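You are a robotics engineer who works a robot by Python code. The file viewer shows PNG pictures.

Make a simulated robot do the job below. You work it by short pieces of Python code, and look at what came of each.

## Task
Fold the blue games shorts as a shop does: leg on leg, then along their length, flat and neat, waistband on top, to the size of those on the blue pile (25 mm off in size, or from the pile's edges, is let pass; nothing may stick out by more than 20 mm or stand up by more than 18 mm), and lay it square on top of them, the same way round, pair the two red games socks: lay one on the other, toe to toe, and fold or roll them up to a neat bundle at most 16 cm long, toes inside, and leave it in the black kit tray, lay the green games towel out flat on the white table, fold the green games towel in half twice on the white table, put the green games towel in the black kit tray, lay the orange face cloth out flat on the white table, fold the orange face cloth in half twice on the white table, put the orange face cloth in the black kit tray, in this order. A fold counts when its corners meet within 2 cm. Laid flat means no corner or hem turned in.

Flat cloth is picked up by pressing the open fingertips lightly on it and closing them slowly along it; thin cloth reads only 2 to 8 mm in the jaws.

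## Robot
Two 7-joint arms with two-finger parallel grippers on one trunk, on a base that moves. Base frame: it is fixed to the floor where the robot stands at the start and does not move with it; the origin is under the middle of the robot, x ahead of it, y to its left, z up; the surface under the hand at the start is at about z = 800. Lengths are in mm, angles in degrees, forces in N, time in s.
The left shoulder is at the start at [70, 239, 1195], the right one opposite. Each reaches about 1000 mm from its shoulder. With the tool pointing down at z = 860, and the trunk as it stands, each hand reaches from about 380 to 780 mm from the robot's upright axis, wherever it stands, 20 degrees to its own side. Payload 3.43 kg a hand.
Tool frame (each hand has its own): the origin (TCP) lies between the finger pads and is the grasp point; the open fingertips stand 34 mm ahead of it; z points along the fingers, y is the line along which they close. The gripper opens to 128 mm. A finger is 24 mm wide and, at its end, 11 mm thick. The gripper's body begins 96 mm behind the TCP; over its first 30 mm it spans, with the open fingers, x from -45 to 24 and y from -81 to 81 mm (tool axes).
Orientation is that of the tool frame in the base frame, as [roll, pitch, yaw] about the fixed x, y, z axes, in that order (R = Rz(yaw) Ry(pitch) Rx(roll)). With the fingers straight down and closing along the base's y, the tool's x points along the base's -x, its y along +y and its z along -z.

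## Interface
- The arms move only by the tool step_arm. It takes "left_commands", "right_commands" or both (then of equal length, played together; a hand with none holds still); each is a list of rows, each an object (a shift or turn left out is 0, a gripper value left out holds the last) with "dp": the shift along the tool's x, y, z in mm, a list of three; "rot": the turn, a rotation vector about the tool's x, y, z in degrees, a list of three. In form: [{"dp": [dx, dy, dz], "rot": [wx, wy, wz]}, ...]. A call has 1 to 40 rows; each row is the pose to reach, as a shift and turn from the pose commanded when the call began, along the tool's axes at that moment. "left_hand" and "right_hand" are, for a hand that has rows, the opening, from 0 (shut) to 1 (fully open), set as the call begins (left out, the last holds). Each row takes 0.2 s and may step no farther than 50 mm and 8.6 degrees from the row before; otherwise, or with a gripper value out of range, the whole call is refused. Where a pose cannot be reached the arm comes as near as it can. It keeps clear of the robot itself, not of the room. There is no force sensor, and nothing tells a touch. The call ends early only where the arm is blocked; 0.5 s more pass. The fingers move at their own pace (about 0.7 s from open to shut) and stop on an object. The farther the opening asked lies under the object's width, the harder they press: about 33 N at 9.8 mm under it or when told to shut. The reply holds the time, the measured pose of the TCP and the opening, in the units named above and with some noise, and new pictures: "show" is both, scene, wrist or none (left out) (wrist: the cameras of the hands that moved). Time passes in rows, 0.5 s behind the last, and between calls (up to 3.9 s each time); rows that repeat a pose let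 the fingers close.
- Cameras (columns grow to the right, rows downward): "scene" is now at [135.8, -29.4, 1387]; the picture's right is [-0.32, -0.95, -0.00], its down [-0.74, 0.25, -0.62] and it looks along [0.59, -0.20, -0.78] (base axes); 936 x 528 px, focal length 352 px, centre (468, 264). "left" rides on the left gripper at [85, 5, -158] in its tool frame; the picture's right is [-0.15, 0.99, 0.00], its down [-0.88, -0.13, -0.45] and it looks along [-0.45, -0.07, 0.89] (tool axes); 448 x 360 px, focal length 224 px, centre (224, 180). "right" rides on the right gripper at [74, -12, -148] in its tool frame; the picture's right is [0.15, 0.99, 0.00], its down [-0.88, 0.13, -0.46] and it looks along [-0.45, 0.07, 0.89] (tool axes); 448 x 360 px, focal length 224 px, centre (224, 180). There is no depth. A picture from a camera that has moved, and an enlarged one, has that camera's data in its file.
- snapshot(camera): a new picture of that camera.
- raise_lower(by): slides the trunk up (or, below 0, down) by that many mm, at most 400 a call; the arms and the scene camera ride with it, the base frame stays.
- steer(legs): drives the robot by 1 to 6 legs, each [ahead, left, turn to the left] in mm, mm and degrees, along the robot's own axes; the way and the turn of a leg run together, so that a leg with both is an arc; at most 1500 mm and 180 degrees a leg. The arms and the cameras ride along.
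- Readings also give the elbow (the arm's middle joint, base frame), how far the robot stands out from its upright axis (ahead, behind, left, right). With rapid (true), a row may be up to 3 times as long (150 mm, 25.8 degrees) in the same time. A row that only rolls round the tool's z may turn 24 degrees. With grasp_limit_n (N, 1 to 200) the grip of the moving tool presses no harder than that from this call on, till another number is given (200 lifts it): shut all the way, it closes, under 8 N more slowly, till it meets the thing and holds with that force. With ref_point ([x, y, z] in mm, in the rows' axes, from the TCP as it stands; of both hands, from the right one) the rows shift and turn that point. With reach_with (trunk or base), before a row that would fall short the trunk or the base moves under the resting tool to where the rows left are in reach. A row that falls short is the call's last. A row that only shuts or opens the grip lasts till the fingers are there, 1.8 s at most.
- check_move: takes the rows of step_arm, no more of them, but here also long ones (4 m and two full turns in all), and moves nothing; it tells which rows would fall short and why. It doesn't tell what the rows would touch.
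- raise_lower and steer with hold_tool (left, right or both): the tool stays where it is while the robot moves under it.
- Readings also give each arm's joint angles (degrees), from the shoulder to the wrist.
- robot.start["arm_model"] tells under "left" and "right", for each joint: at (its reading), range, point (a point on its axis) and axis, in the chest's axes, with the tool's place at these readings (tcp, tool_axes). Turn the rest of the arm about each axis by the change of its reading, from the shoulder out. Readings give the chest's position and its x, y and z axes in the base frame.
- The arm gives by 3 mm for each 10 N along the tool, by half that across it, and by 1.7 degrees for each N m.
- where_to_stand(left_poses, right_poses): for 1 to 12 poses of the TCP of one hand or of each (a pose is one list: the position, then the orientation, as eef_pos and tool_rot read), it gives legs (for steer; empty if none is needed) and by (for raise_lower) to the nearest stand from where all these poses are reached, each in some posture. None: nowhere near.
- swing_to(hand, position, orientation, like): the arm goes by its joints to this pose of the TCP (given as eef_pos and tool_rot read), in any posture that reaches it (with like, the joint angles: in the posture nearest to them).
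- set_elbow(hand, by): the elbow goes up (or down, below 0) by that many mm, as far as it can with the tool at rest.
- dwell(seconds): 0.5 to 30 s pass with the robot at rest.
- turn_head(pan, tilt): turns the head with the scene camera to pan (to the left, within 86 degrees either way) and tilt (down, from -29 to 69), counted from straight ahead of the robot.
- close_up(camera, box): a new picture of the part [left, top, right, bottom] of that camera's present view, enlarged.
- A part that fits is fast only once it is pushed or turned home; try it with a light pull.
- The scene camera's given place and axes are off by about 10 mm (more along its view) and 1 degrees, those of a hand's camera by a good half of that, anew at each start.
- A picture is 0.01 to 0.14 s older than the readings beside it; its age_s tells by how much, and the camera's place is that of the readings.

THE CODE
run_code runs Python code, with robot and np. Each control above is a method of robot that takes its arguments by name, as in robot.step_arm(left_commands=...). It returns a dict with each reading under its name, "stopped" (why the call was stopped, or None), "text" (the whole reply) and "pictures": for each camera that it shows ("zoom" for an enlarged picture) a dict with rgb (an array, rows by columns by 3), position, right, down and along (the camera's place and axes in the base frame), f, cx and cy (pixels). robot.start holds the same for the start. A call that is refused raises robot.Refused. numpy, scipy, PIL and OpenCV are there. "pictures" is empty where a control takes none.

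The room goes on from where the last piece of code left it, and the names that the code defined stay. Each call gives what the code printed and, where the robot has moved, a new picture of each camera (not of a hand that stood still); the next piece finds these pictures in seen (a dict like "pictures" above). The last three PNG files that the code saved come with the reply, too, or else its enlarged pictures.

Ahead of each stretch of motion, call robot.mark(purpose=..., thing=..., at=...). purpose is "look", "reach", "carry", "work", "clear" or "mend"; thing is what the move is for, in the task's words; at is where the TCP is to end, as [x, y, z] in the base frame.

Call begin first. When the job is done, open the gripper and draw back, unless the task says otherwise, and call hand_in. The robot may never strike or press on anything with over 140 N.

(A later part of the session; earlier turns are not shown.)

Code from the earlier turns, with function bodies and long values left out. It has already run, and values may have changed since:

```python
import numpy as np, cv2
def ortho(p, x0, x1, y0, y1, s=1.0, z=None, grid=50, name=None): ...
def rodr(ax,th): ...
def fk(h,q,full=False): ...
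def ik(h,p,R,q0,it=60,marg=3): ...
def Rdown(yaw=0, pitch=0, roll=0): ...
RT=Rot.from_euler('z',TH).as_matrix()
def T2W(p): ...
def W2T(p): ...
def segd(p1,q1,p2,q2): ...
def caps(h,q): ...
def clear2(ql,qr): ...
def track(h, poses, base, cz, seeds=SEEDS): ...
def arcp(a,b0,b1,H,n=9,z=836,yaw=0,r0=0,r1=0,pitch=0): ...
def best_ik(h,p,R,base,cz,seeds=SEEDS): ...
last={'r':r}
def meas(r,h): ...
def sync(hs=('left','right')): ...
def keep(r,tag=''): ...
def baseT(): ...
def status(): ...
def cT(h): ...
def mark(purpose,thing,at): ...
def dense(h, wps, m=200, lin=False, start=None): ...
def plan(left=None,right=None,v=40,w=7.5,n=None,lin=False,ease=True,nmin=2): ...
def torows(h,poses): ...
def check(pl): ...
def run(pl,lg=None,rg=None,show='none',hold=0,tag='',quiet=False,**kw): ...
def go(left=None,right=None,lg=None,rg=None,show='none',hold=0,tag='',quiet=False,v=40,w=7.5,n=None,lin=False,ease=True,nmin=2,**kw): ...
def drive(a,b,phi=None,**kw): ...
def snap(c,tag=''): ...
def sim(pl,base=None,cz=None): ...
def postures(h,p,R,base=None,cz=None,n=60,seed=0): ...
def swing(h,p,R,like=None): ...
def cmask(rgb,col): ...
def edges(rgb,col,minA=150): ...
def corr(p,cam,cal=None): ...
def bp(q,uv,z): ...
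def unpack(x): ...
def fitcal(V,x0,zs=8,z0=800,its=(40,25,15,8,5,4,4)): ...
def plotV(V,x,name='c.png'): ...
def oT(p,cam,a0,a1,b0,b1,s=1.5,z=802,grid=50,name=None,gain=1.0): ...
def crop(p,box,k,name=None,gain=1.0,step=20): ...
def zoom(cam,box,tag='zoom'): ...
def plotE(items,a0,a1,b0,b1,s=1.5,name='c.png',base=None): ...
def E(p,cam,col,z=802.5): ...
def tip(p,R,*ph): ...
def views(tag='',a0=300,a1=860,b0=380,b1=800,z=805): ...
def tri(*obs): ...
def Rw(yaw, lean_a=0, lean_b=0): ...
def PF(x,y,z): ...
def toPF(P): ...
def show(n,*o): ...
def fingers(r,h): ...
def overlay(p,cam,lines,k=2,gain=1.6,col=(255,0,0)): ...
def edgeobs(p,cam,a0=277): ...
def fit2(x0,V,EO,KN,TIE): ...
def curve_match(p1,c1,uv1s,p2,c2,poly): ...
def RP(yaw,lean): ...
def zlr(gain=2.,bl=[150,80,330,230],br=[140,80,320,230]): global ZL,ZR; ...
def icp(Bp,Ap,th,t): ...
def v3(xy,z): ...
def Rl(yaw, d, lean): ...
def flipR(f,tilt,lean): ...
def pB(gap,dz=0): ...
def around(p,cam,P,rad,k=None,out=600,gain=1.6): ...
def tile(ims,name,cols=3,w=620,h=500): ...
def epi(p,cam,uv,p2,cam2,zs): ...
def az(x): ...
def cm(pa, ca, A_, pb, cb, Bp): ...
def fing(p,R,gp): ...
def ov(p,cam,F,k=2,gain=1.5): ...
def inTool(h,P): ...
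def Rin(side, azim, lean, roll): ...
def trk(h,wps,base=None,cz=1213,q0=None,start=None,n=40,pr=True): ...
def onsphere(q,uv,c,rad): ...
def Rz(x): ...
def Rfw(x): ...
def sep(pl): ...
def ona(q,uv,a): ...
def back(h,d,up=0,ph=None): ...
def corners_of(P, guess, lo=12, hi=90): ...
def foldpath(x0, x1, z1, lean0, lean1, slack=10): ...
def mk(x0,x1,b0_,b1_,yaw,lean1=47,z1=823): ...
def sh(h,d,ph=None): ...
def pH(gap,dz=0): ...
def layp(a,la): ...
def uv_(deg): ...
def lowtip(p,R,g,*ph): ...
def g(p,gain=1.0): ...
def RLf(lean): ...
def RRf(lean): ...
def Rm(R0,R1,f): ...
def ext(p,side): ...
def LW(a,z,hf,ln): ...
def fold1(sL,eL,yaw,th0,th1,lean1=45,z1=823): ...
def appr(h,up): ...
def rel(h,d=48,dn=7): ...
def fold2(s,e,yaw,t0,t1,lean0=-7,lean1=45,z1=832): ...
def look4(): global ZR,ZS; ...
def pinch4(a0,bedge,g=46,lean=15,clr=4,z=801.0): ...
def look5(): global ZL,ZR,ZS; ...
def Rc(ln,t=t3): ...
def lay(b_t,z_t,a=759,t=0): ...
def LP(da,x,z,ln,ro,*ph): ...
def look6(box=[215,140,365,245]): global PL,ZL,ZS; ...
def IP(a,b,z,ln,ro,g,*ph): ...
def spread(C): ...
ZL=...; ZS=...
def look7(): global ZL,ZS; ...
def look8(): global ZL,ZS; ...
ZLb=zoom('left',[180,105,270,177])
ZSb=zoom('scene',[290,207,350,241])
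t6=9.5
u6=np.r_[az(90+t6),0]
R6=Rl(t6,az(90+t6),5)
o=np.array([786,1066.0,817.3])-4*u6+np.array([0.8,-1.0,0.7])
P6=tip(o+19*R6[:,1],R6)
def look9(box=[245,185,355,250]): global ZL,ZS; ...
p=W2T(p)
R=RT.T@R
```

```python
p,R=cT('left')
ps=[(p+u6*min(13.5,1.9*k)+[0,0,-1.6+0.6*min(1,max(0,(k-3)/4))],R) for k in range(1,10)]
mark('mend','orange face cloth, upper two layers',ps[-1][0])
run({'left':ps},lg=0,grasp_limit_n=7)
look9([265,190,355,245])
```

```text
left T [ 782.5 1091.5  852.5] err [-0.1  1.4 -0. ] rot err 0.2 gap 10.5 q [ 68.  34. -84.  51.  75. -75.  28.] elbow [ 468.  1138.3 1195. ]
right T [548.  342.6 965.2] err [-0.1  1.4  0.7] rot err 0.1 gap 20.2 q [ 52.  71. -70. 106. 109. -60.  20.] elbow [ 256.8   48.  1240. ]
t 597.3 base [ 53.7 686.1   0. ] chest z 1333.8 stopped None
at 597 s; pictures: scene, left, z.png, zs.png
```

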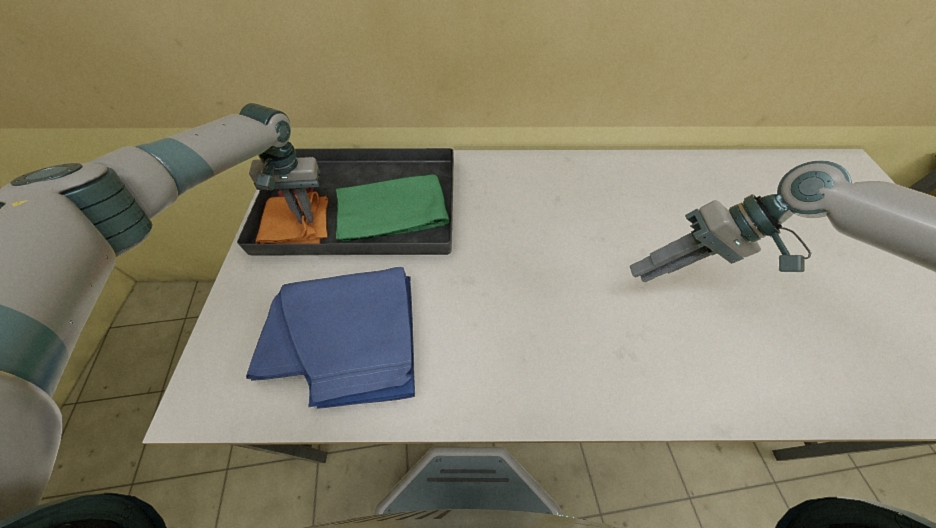

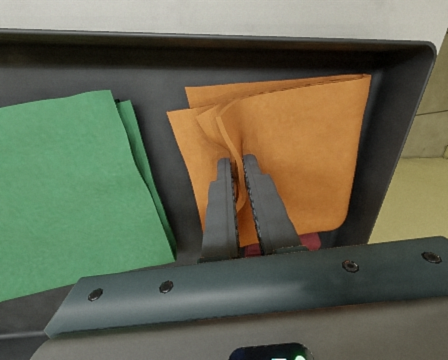

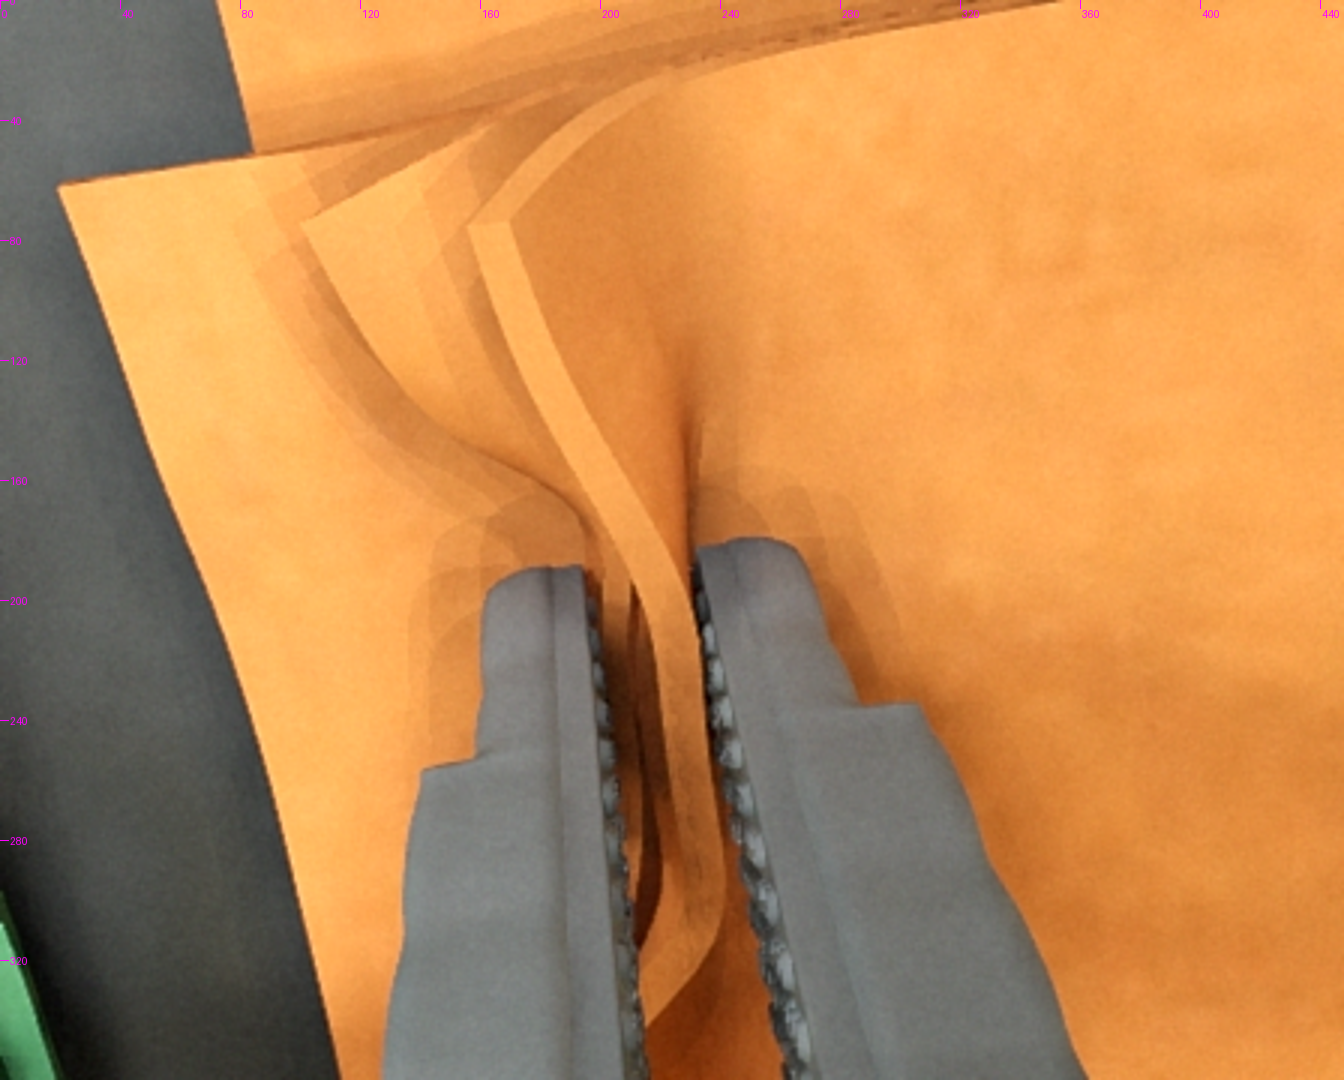

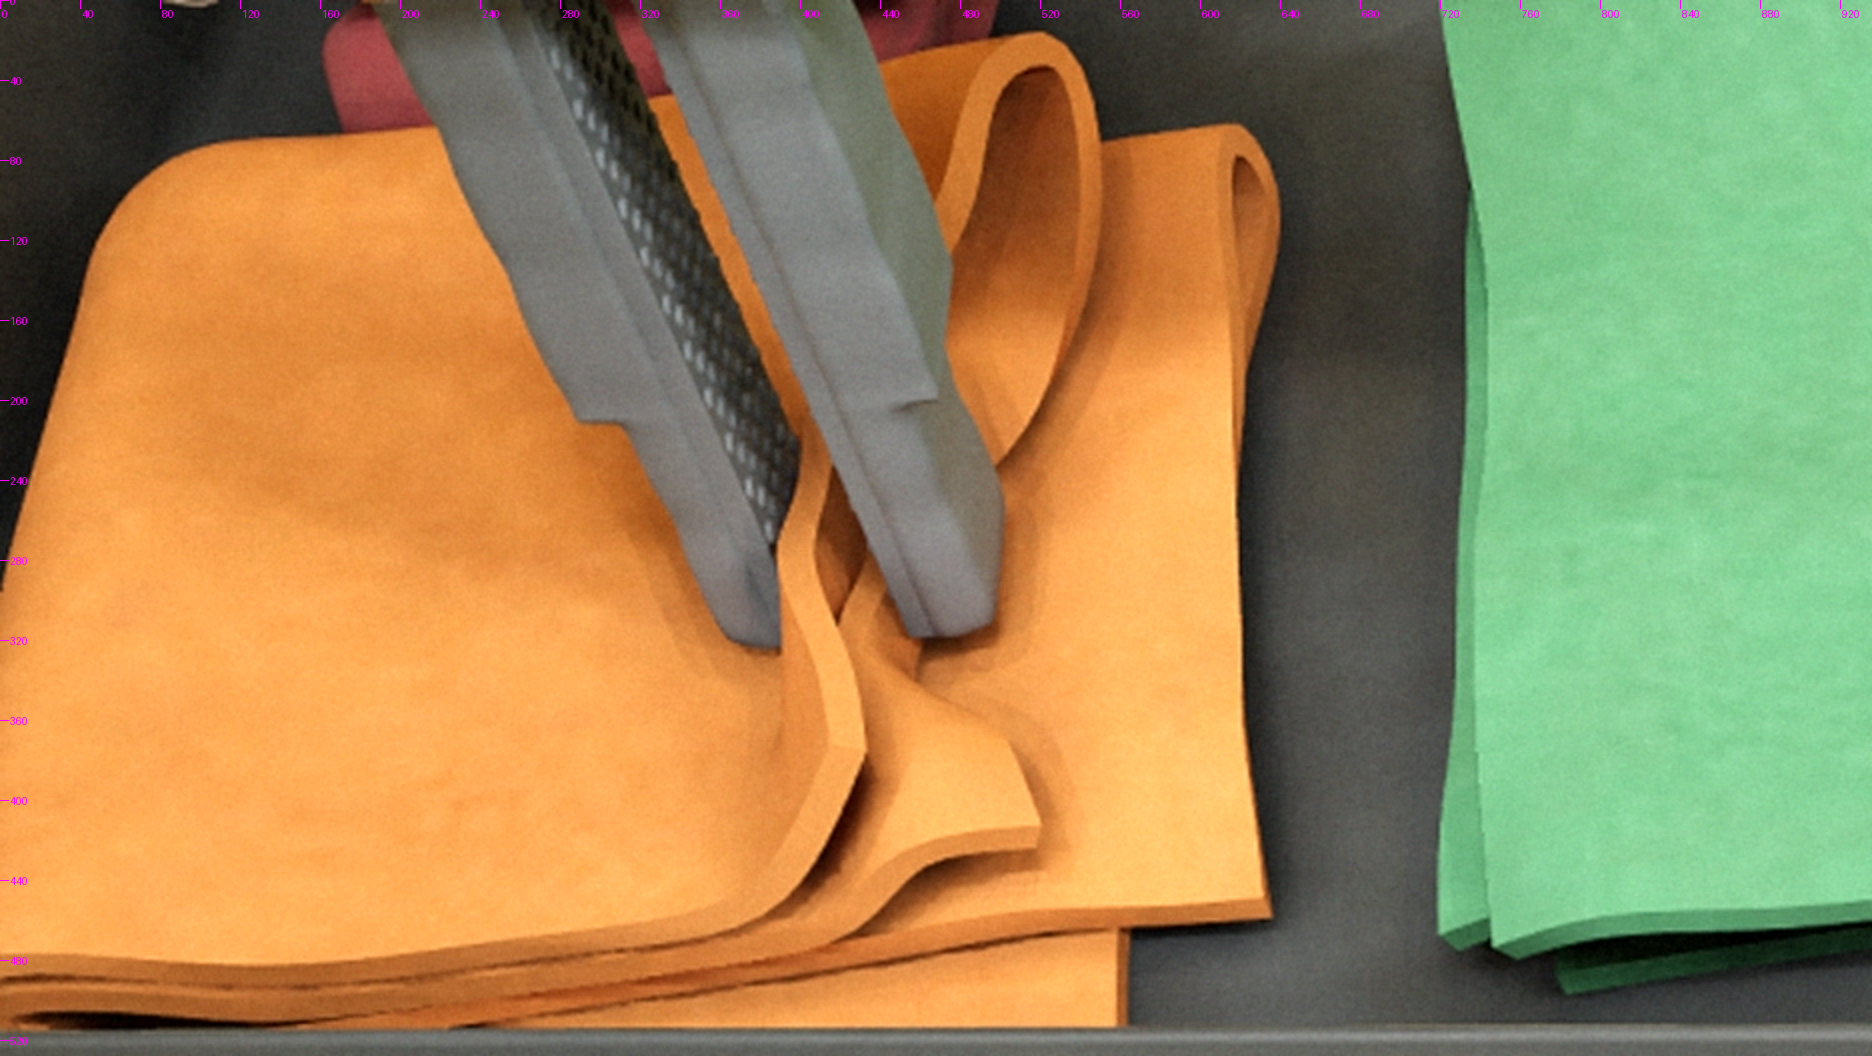

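```python
def Q(a,b,z,ln,t,*ph): return tip([a,b,z],Rl(t,az(90+t),ln),*ph)
wp=[Q(782,1098,842,5,9.5,0.13),Q(778,1120,892,3,8.5,0.36),Q(773,1150,942,0,7,0.62),Q(771,1158,985,-2,6,0.84),Q(771,1154,1015,-3,6,1.0)]
pl=plan(wp,None,v=18); print(len(pl['left'])); c_=check(pl)
def look10():
    global ZL,ZS
    ZL=zoom('left',[100,50,340,243]); crop(ZL,(0,0,448,360),3,'z.png',gain=1.4,step=40)
    ZS=zoom('scene',[170,125,400,255]); crop(ZS,(0,0,936,528),2,'zs.png',gain=1.5,step=40)
if 'every row' in c_['text']:
    mark('mend','orange face cloth, lift the upper half',wp[-1][0])
    run(pl,lg=0,grasp_limit_n=11)
    look10()
```

```text
17
every row is in reach
left T [ 770.6 1157.6 1047.8] err [-0.2  1.8 -1.2] rot err 0.1 gap 6.5 q [ 80.  48. -79.  63.  85. -89.  20.] elbow [ 430.3 1220.1 1288. ]
right T [548.1 343.1 965.2] err [0.  1.9 0.7] rot err 0.1 gap 20.2 q [ 52.  71. -70. 106. 109. -61.  20.] elbow [ 256.8   48.  1240. ]
t 601.1 base [ 53.7 686.1   0. ] chest z 1333.3 stopped None
at 601 s; pictures: scene, left, z.png, zs.png
```

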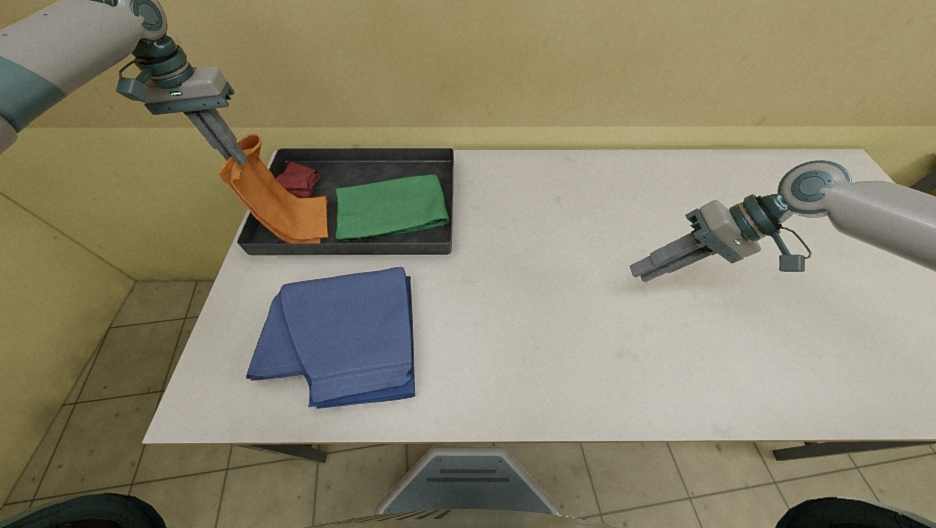

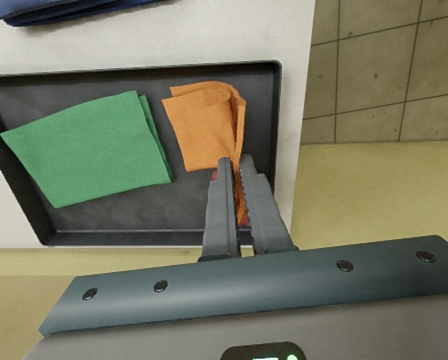

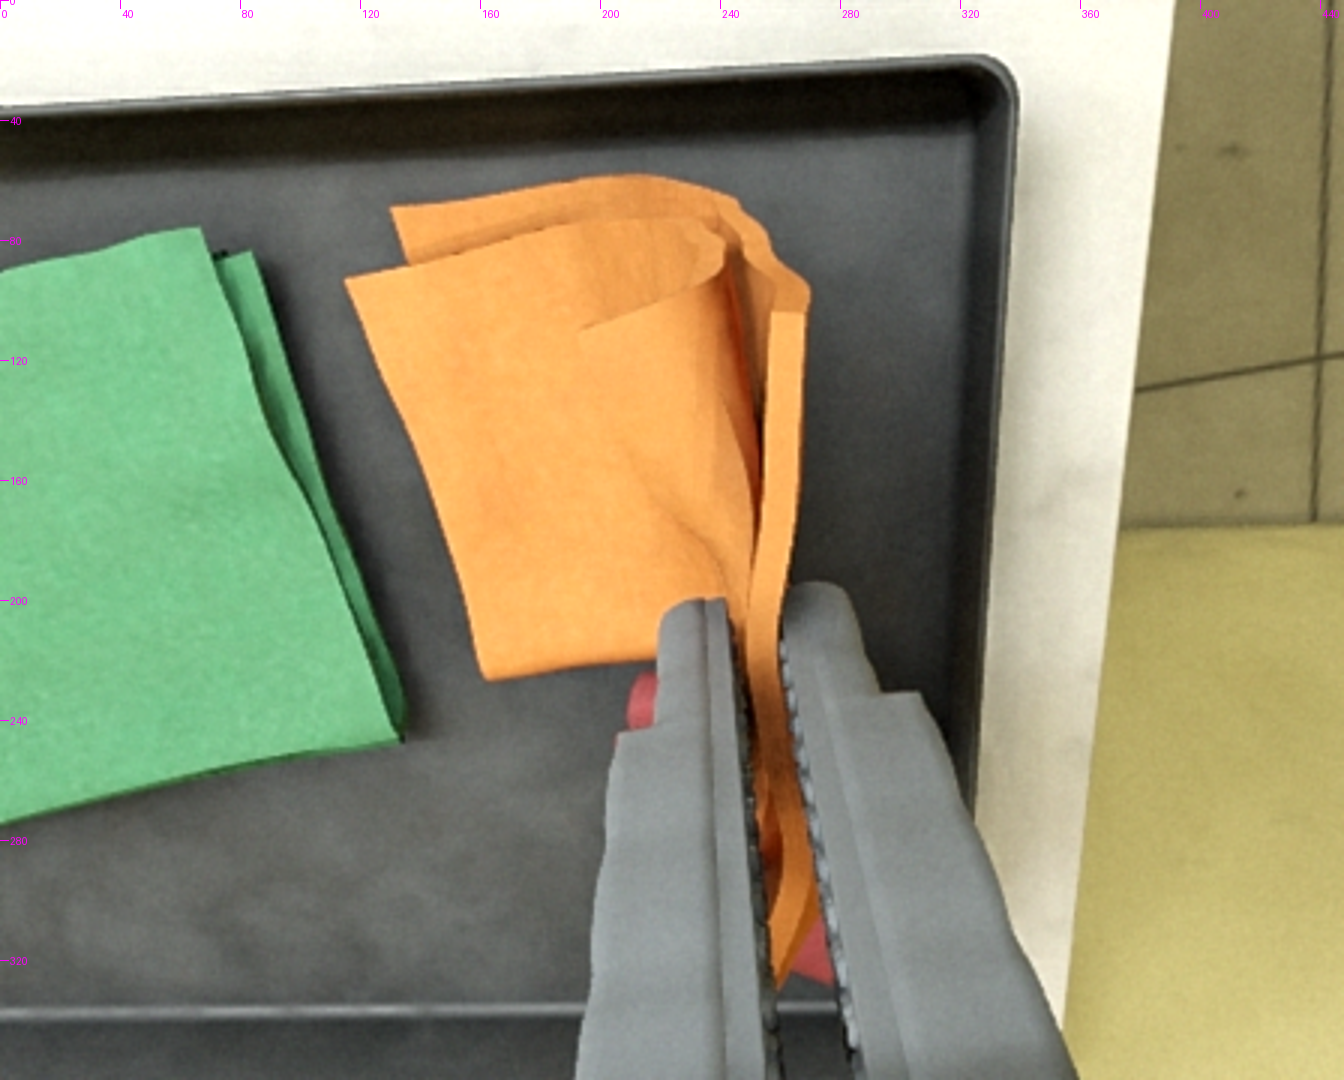

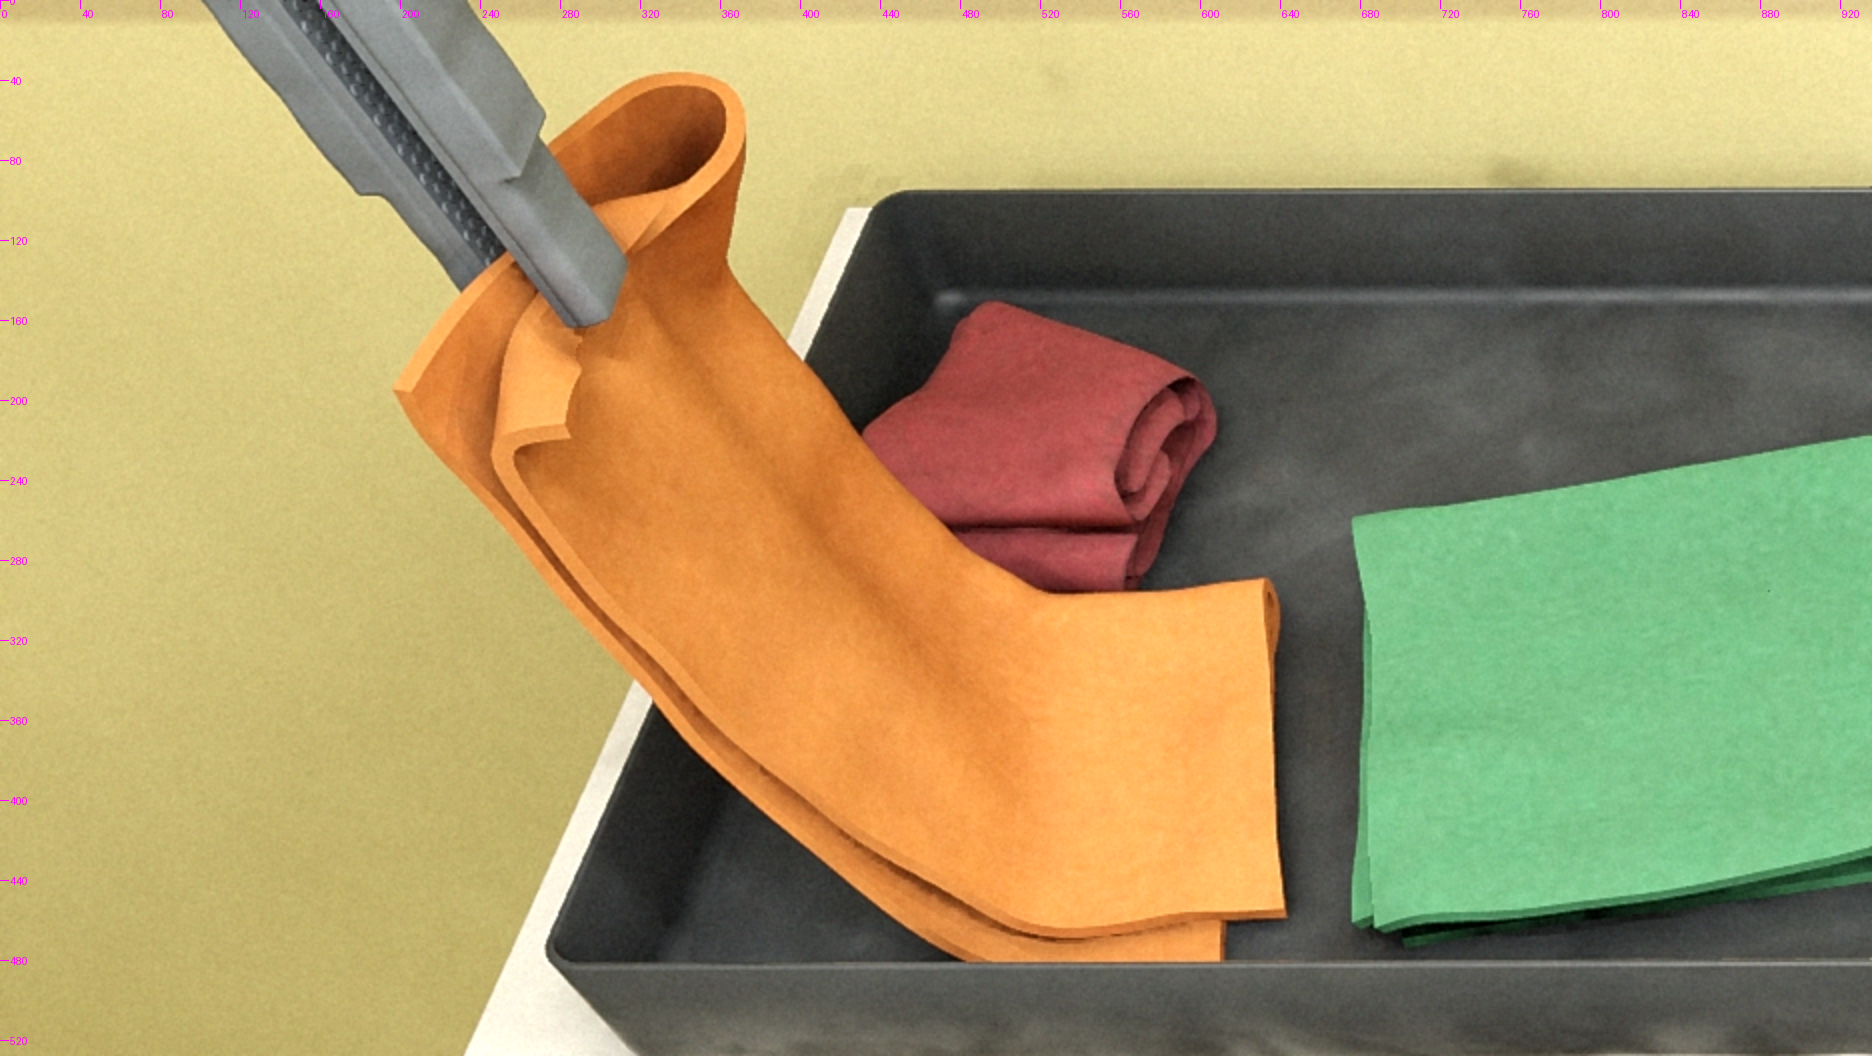

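```python
wp=[Q(770,1144,1031,-3,6,0.5),Q(769,1130,1048,-3,6,1.0)]
mark('mend','orange face cloth, lift the upper half',wp[-1][0])
go(wp,None,v=10)
look10()
def lowc():
    e=None
    oT(ZL,'left',680,890,1000,1210,s=4.5,z=810,grid=20,name='o.png',gain=1.3)
lowc()
```

```text
left T [ 769.  1133.7 1081.4] err [ 0.2  2.  -0.6] rot err 0.0 gap 6.5 q [ 83.  48. -78.  66.  86. -93.  24.] elbow [ 433.  1219.1 1301. ]
right T [548.1 343.1 965.3] err [0.  1.9 0.8] rot err 0.1 gap 20.2 q [ 52.  71. -70. 106. 109. -61.  20.] elbow [ 256.8   48.  1240. ]
t 603.1 base [ 53.7 686.1   0. ] chest z 1333.4 stopped None
at 603 s; pictures: scene, left, z.png, zs.png, o.png
```

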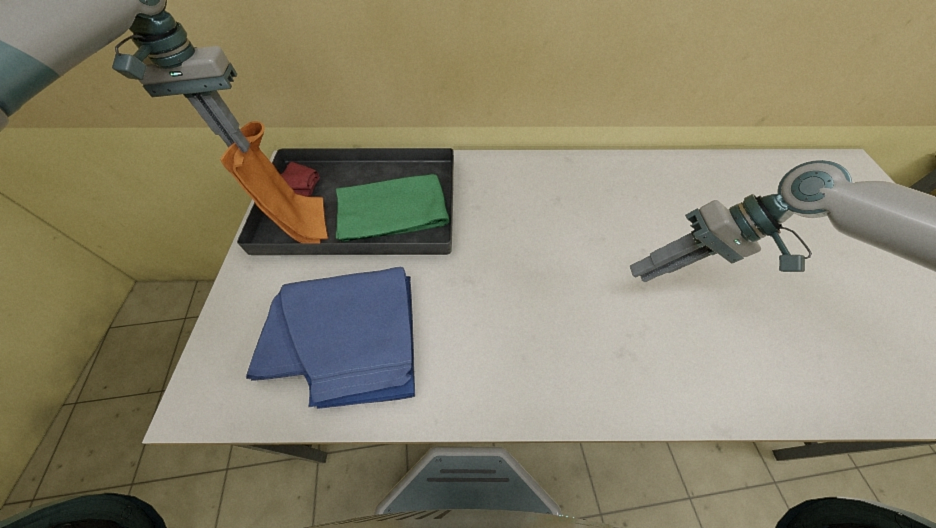

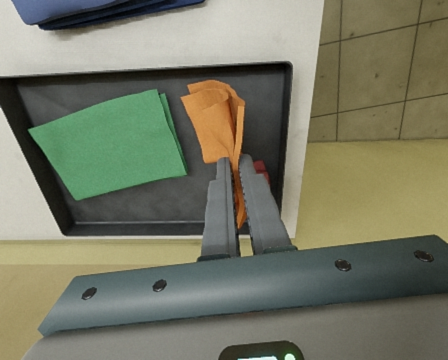

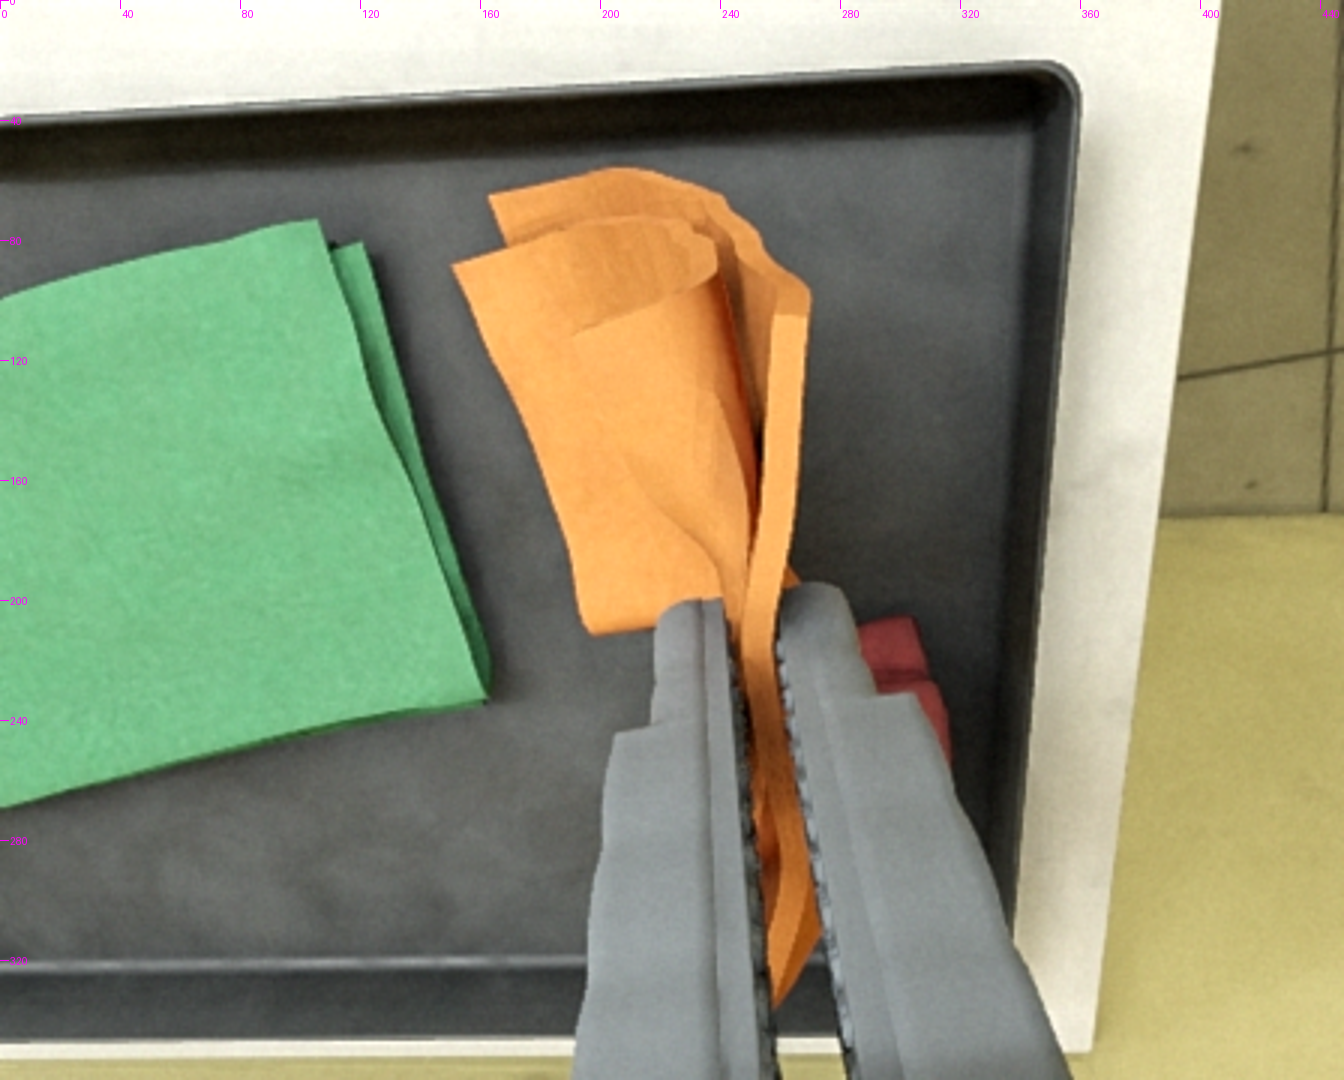

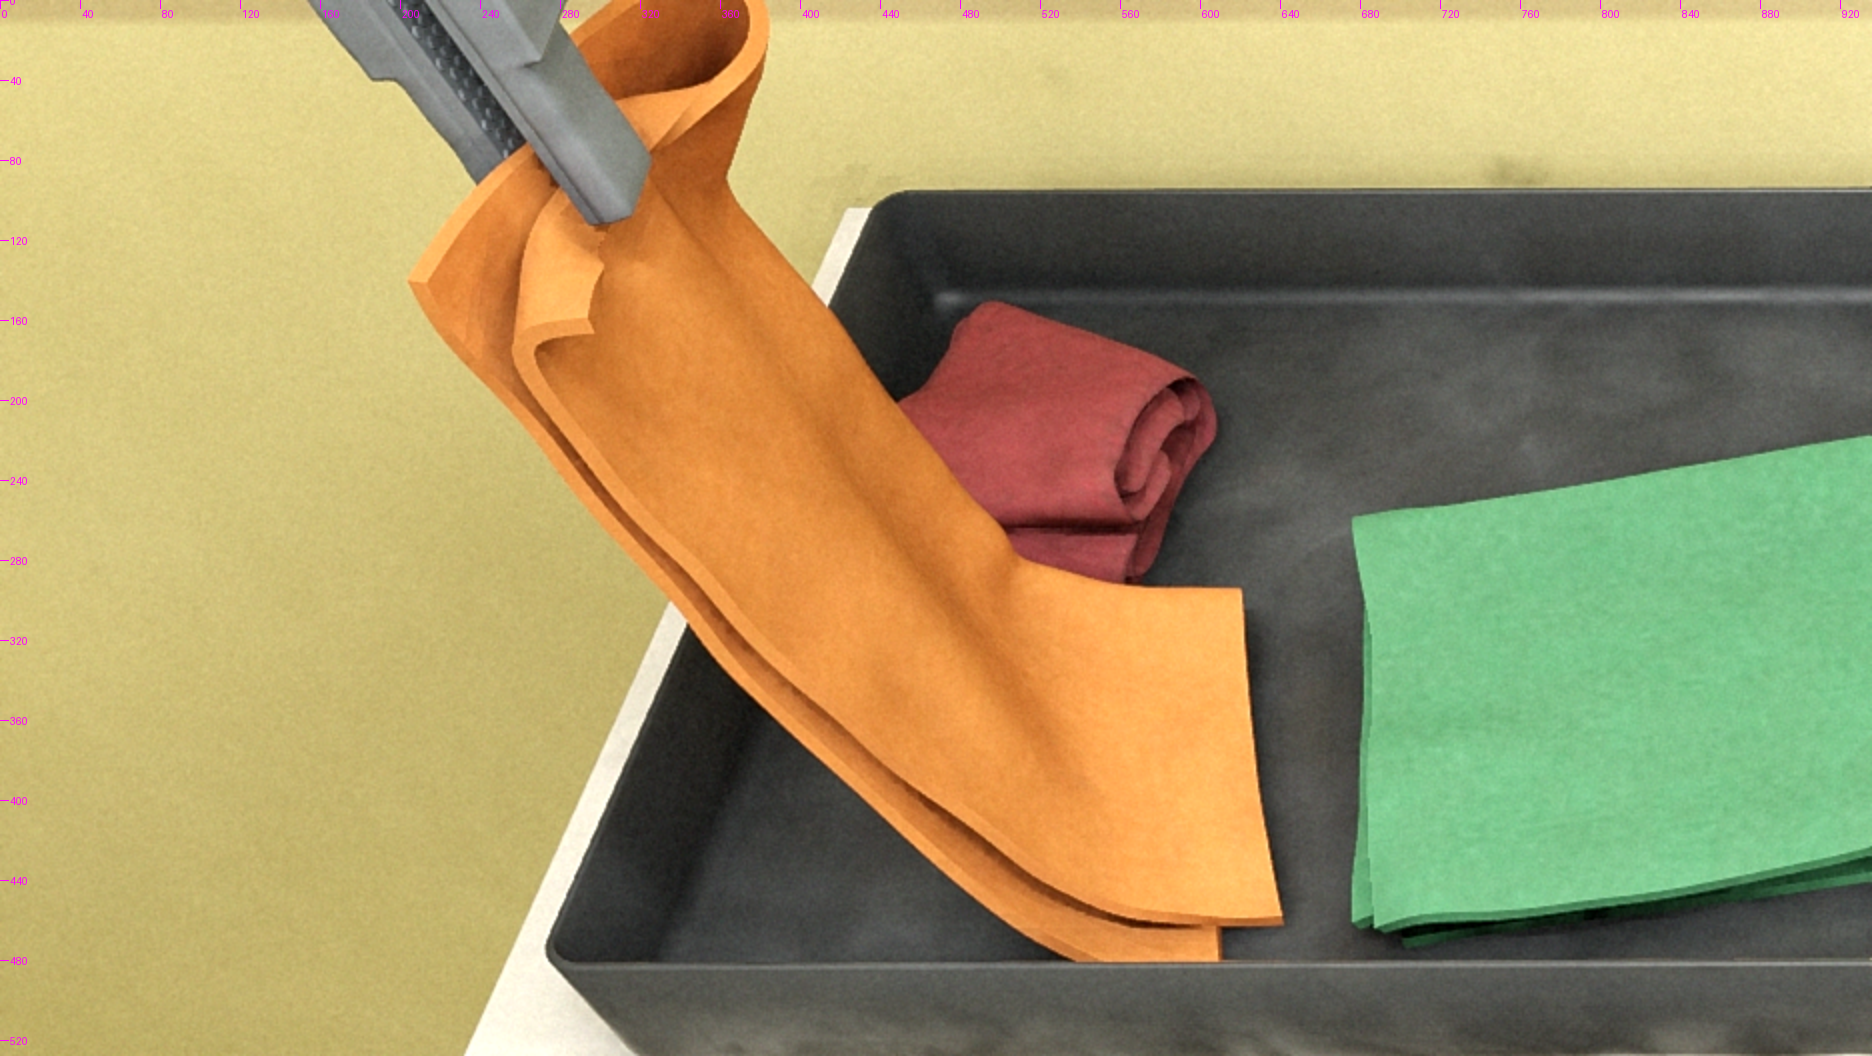

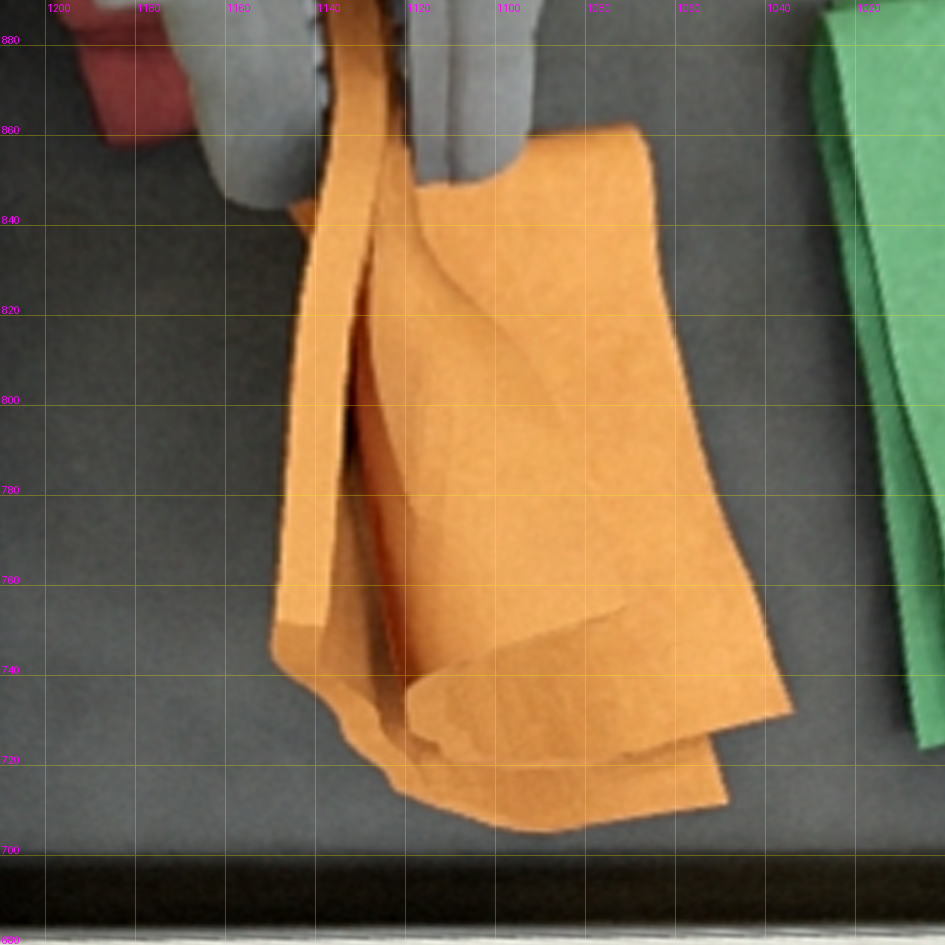

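```python
print('L4 corner',tri((ZL,'left',(263,104)),(ZS,'scene',(209,141))))
print('L3 corner',tri((ZL,'left',(190,111)),(ZS,'scene',(295,163))))
print('L2 corner',tri((ZL,'left',(151,88)),(ZS,'scene',(640,460))))
print('tube bottom',tri((ZL,'left',(198,210)),(ZS,'scene',(620,297))))
print('L2/L3 hem'); cm(ZS,'scene',[(262,175),(310,240),(380,320),(450,378),(520,432),(570,456)],ZL,'left',[(151,88),(175,80),(200,73),(220,73),(233,79),(238,88),(234,95),(215,101),(190,111)])
print('L1/L4 hem'); cm(ZS,'scene',[(230,172),(300,255),(370,345),(440,408),(510,464)],ZL,'left',[(163,65),(185,60),(207,56),(228,61),(241,66),(244,71),(252,77),(257,86),(267,94),(270,101)])
p,R=cT('left'); print(p+34*R[:,2])
```

```text
L4 corner (array([ 710.8, 1137.3, 1070.5]), np.float64(0.229980518160895))
L3 corner (array([ 714.4, 1107.4, 1055.3]), np.float64(0.3539241857703137))
L2 corner (array([ 732. , 1034.2,  807.9]), np.float64(0.07178036482916855))
tube bottom (array([ 857.3, 1071.6,  818.9]), np.float64(0.25015500792996187))
L2/L3 hem
(262, 175) [([700.0, 1114.0, 1061.0], 0.0), ([710.0, 1124.0, 1051.0], 0.0)]
(310, 240) [([703.0, 1117.0, 1017.0], 0.0), ([714.0, 1125.0, 1008.0], 0.0)]
(380, 320) [([709.0, 1114.0, 956.0], 0.0), ([720.0, 1124.0, 944.0], 0.0)]
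(450, 378) [([712.0, 1101.0, 907.0], 0.0), ([732.0, 1117.0, 884.0], 0.0)]
(520, 432) [([717.0, 1085.0, 854.0], 0.1), ([743.0, 1105.0, 821.0], 0.0)]
(570, 456) [([722.0, 1069.0, 825.0], 0.0), ([751.0, 1090.0, 787.0], 0.1)]
L1/L4 hem
(230, 172) [([695.0, 1124.0, 1067.0], 0.0)]
(300, 255) [([699.0, 1123.0, 1012.0], 0.0)]
(370, 345) [([714.0, 1133.0, 932.0], 0.2)]
(440, 408) [([705.0, 1112.0, 890.0], 0.0)]
(510, 464) [([704.0, 1093.0, 840.0], 0.0)]
[ 769. 1130. 1048.]
at 603 s; pictures: none, as the robot has not moved
```

```python
wp=[Q(768,1108,1063,-2,5.5,0.35),Q(767,1078,1080,-1,5,0.72),Q(766,1052,1092,0,5,1.0)]
mark('mend','orange face cloth, let the layers hang',wp[-1][0])
go(wp,None,v=14,hold=1)
ZL=zoom('left',[150,50,310,179]); crop(ZL,(0,0,448,360),3,'z.png',gain=1.4,step=40)
ZS=zoom('scene',[170,110,420,255]); crop(ZS,(0,0,936,528),2,'zs.png',gain=1.5,step=40)
```

```text
left T [ 765.1 1053.9 1125.6] err [-0.9  1.9 -0.4] rot err 0.4 gap 6.5 q [ 87.  44. -79.  74.  85. -97.  35.] elbow [ 453.9 1196.7 1321. ]
right T [548.1 343.  965.2] err [0.1 1.8 0.7] rot err 0.1 gap 20.2 q [ 52.  71. -70. 106. 109. -60.  20.] elbow [ 256.8   48.  1240. ]
t 605.6 base [ 53.7 686.1   0. ] chest z 1334.4 stopped None
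at 606 s; pictures: scene, left, z.png, zs.png
```

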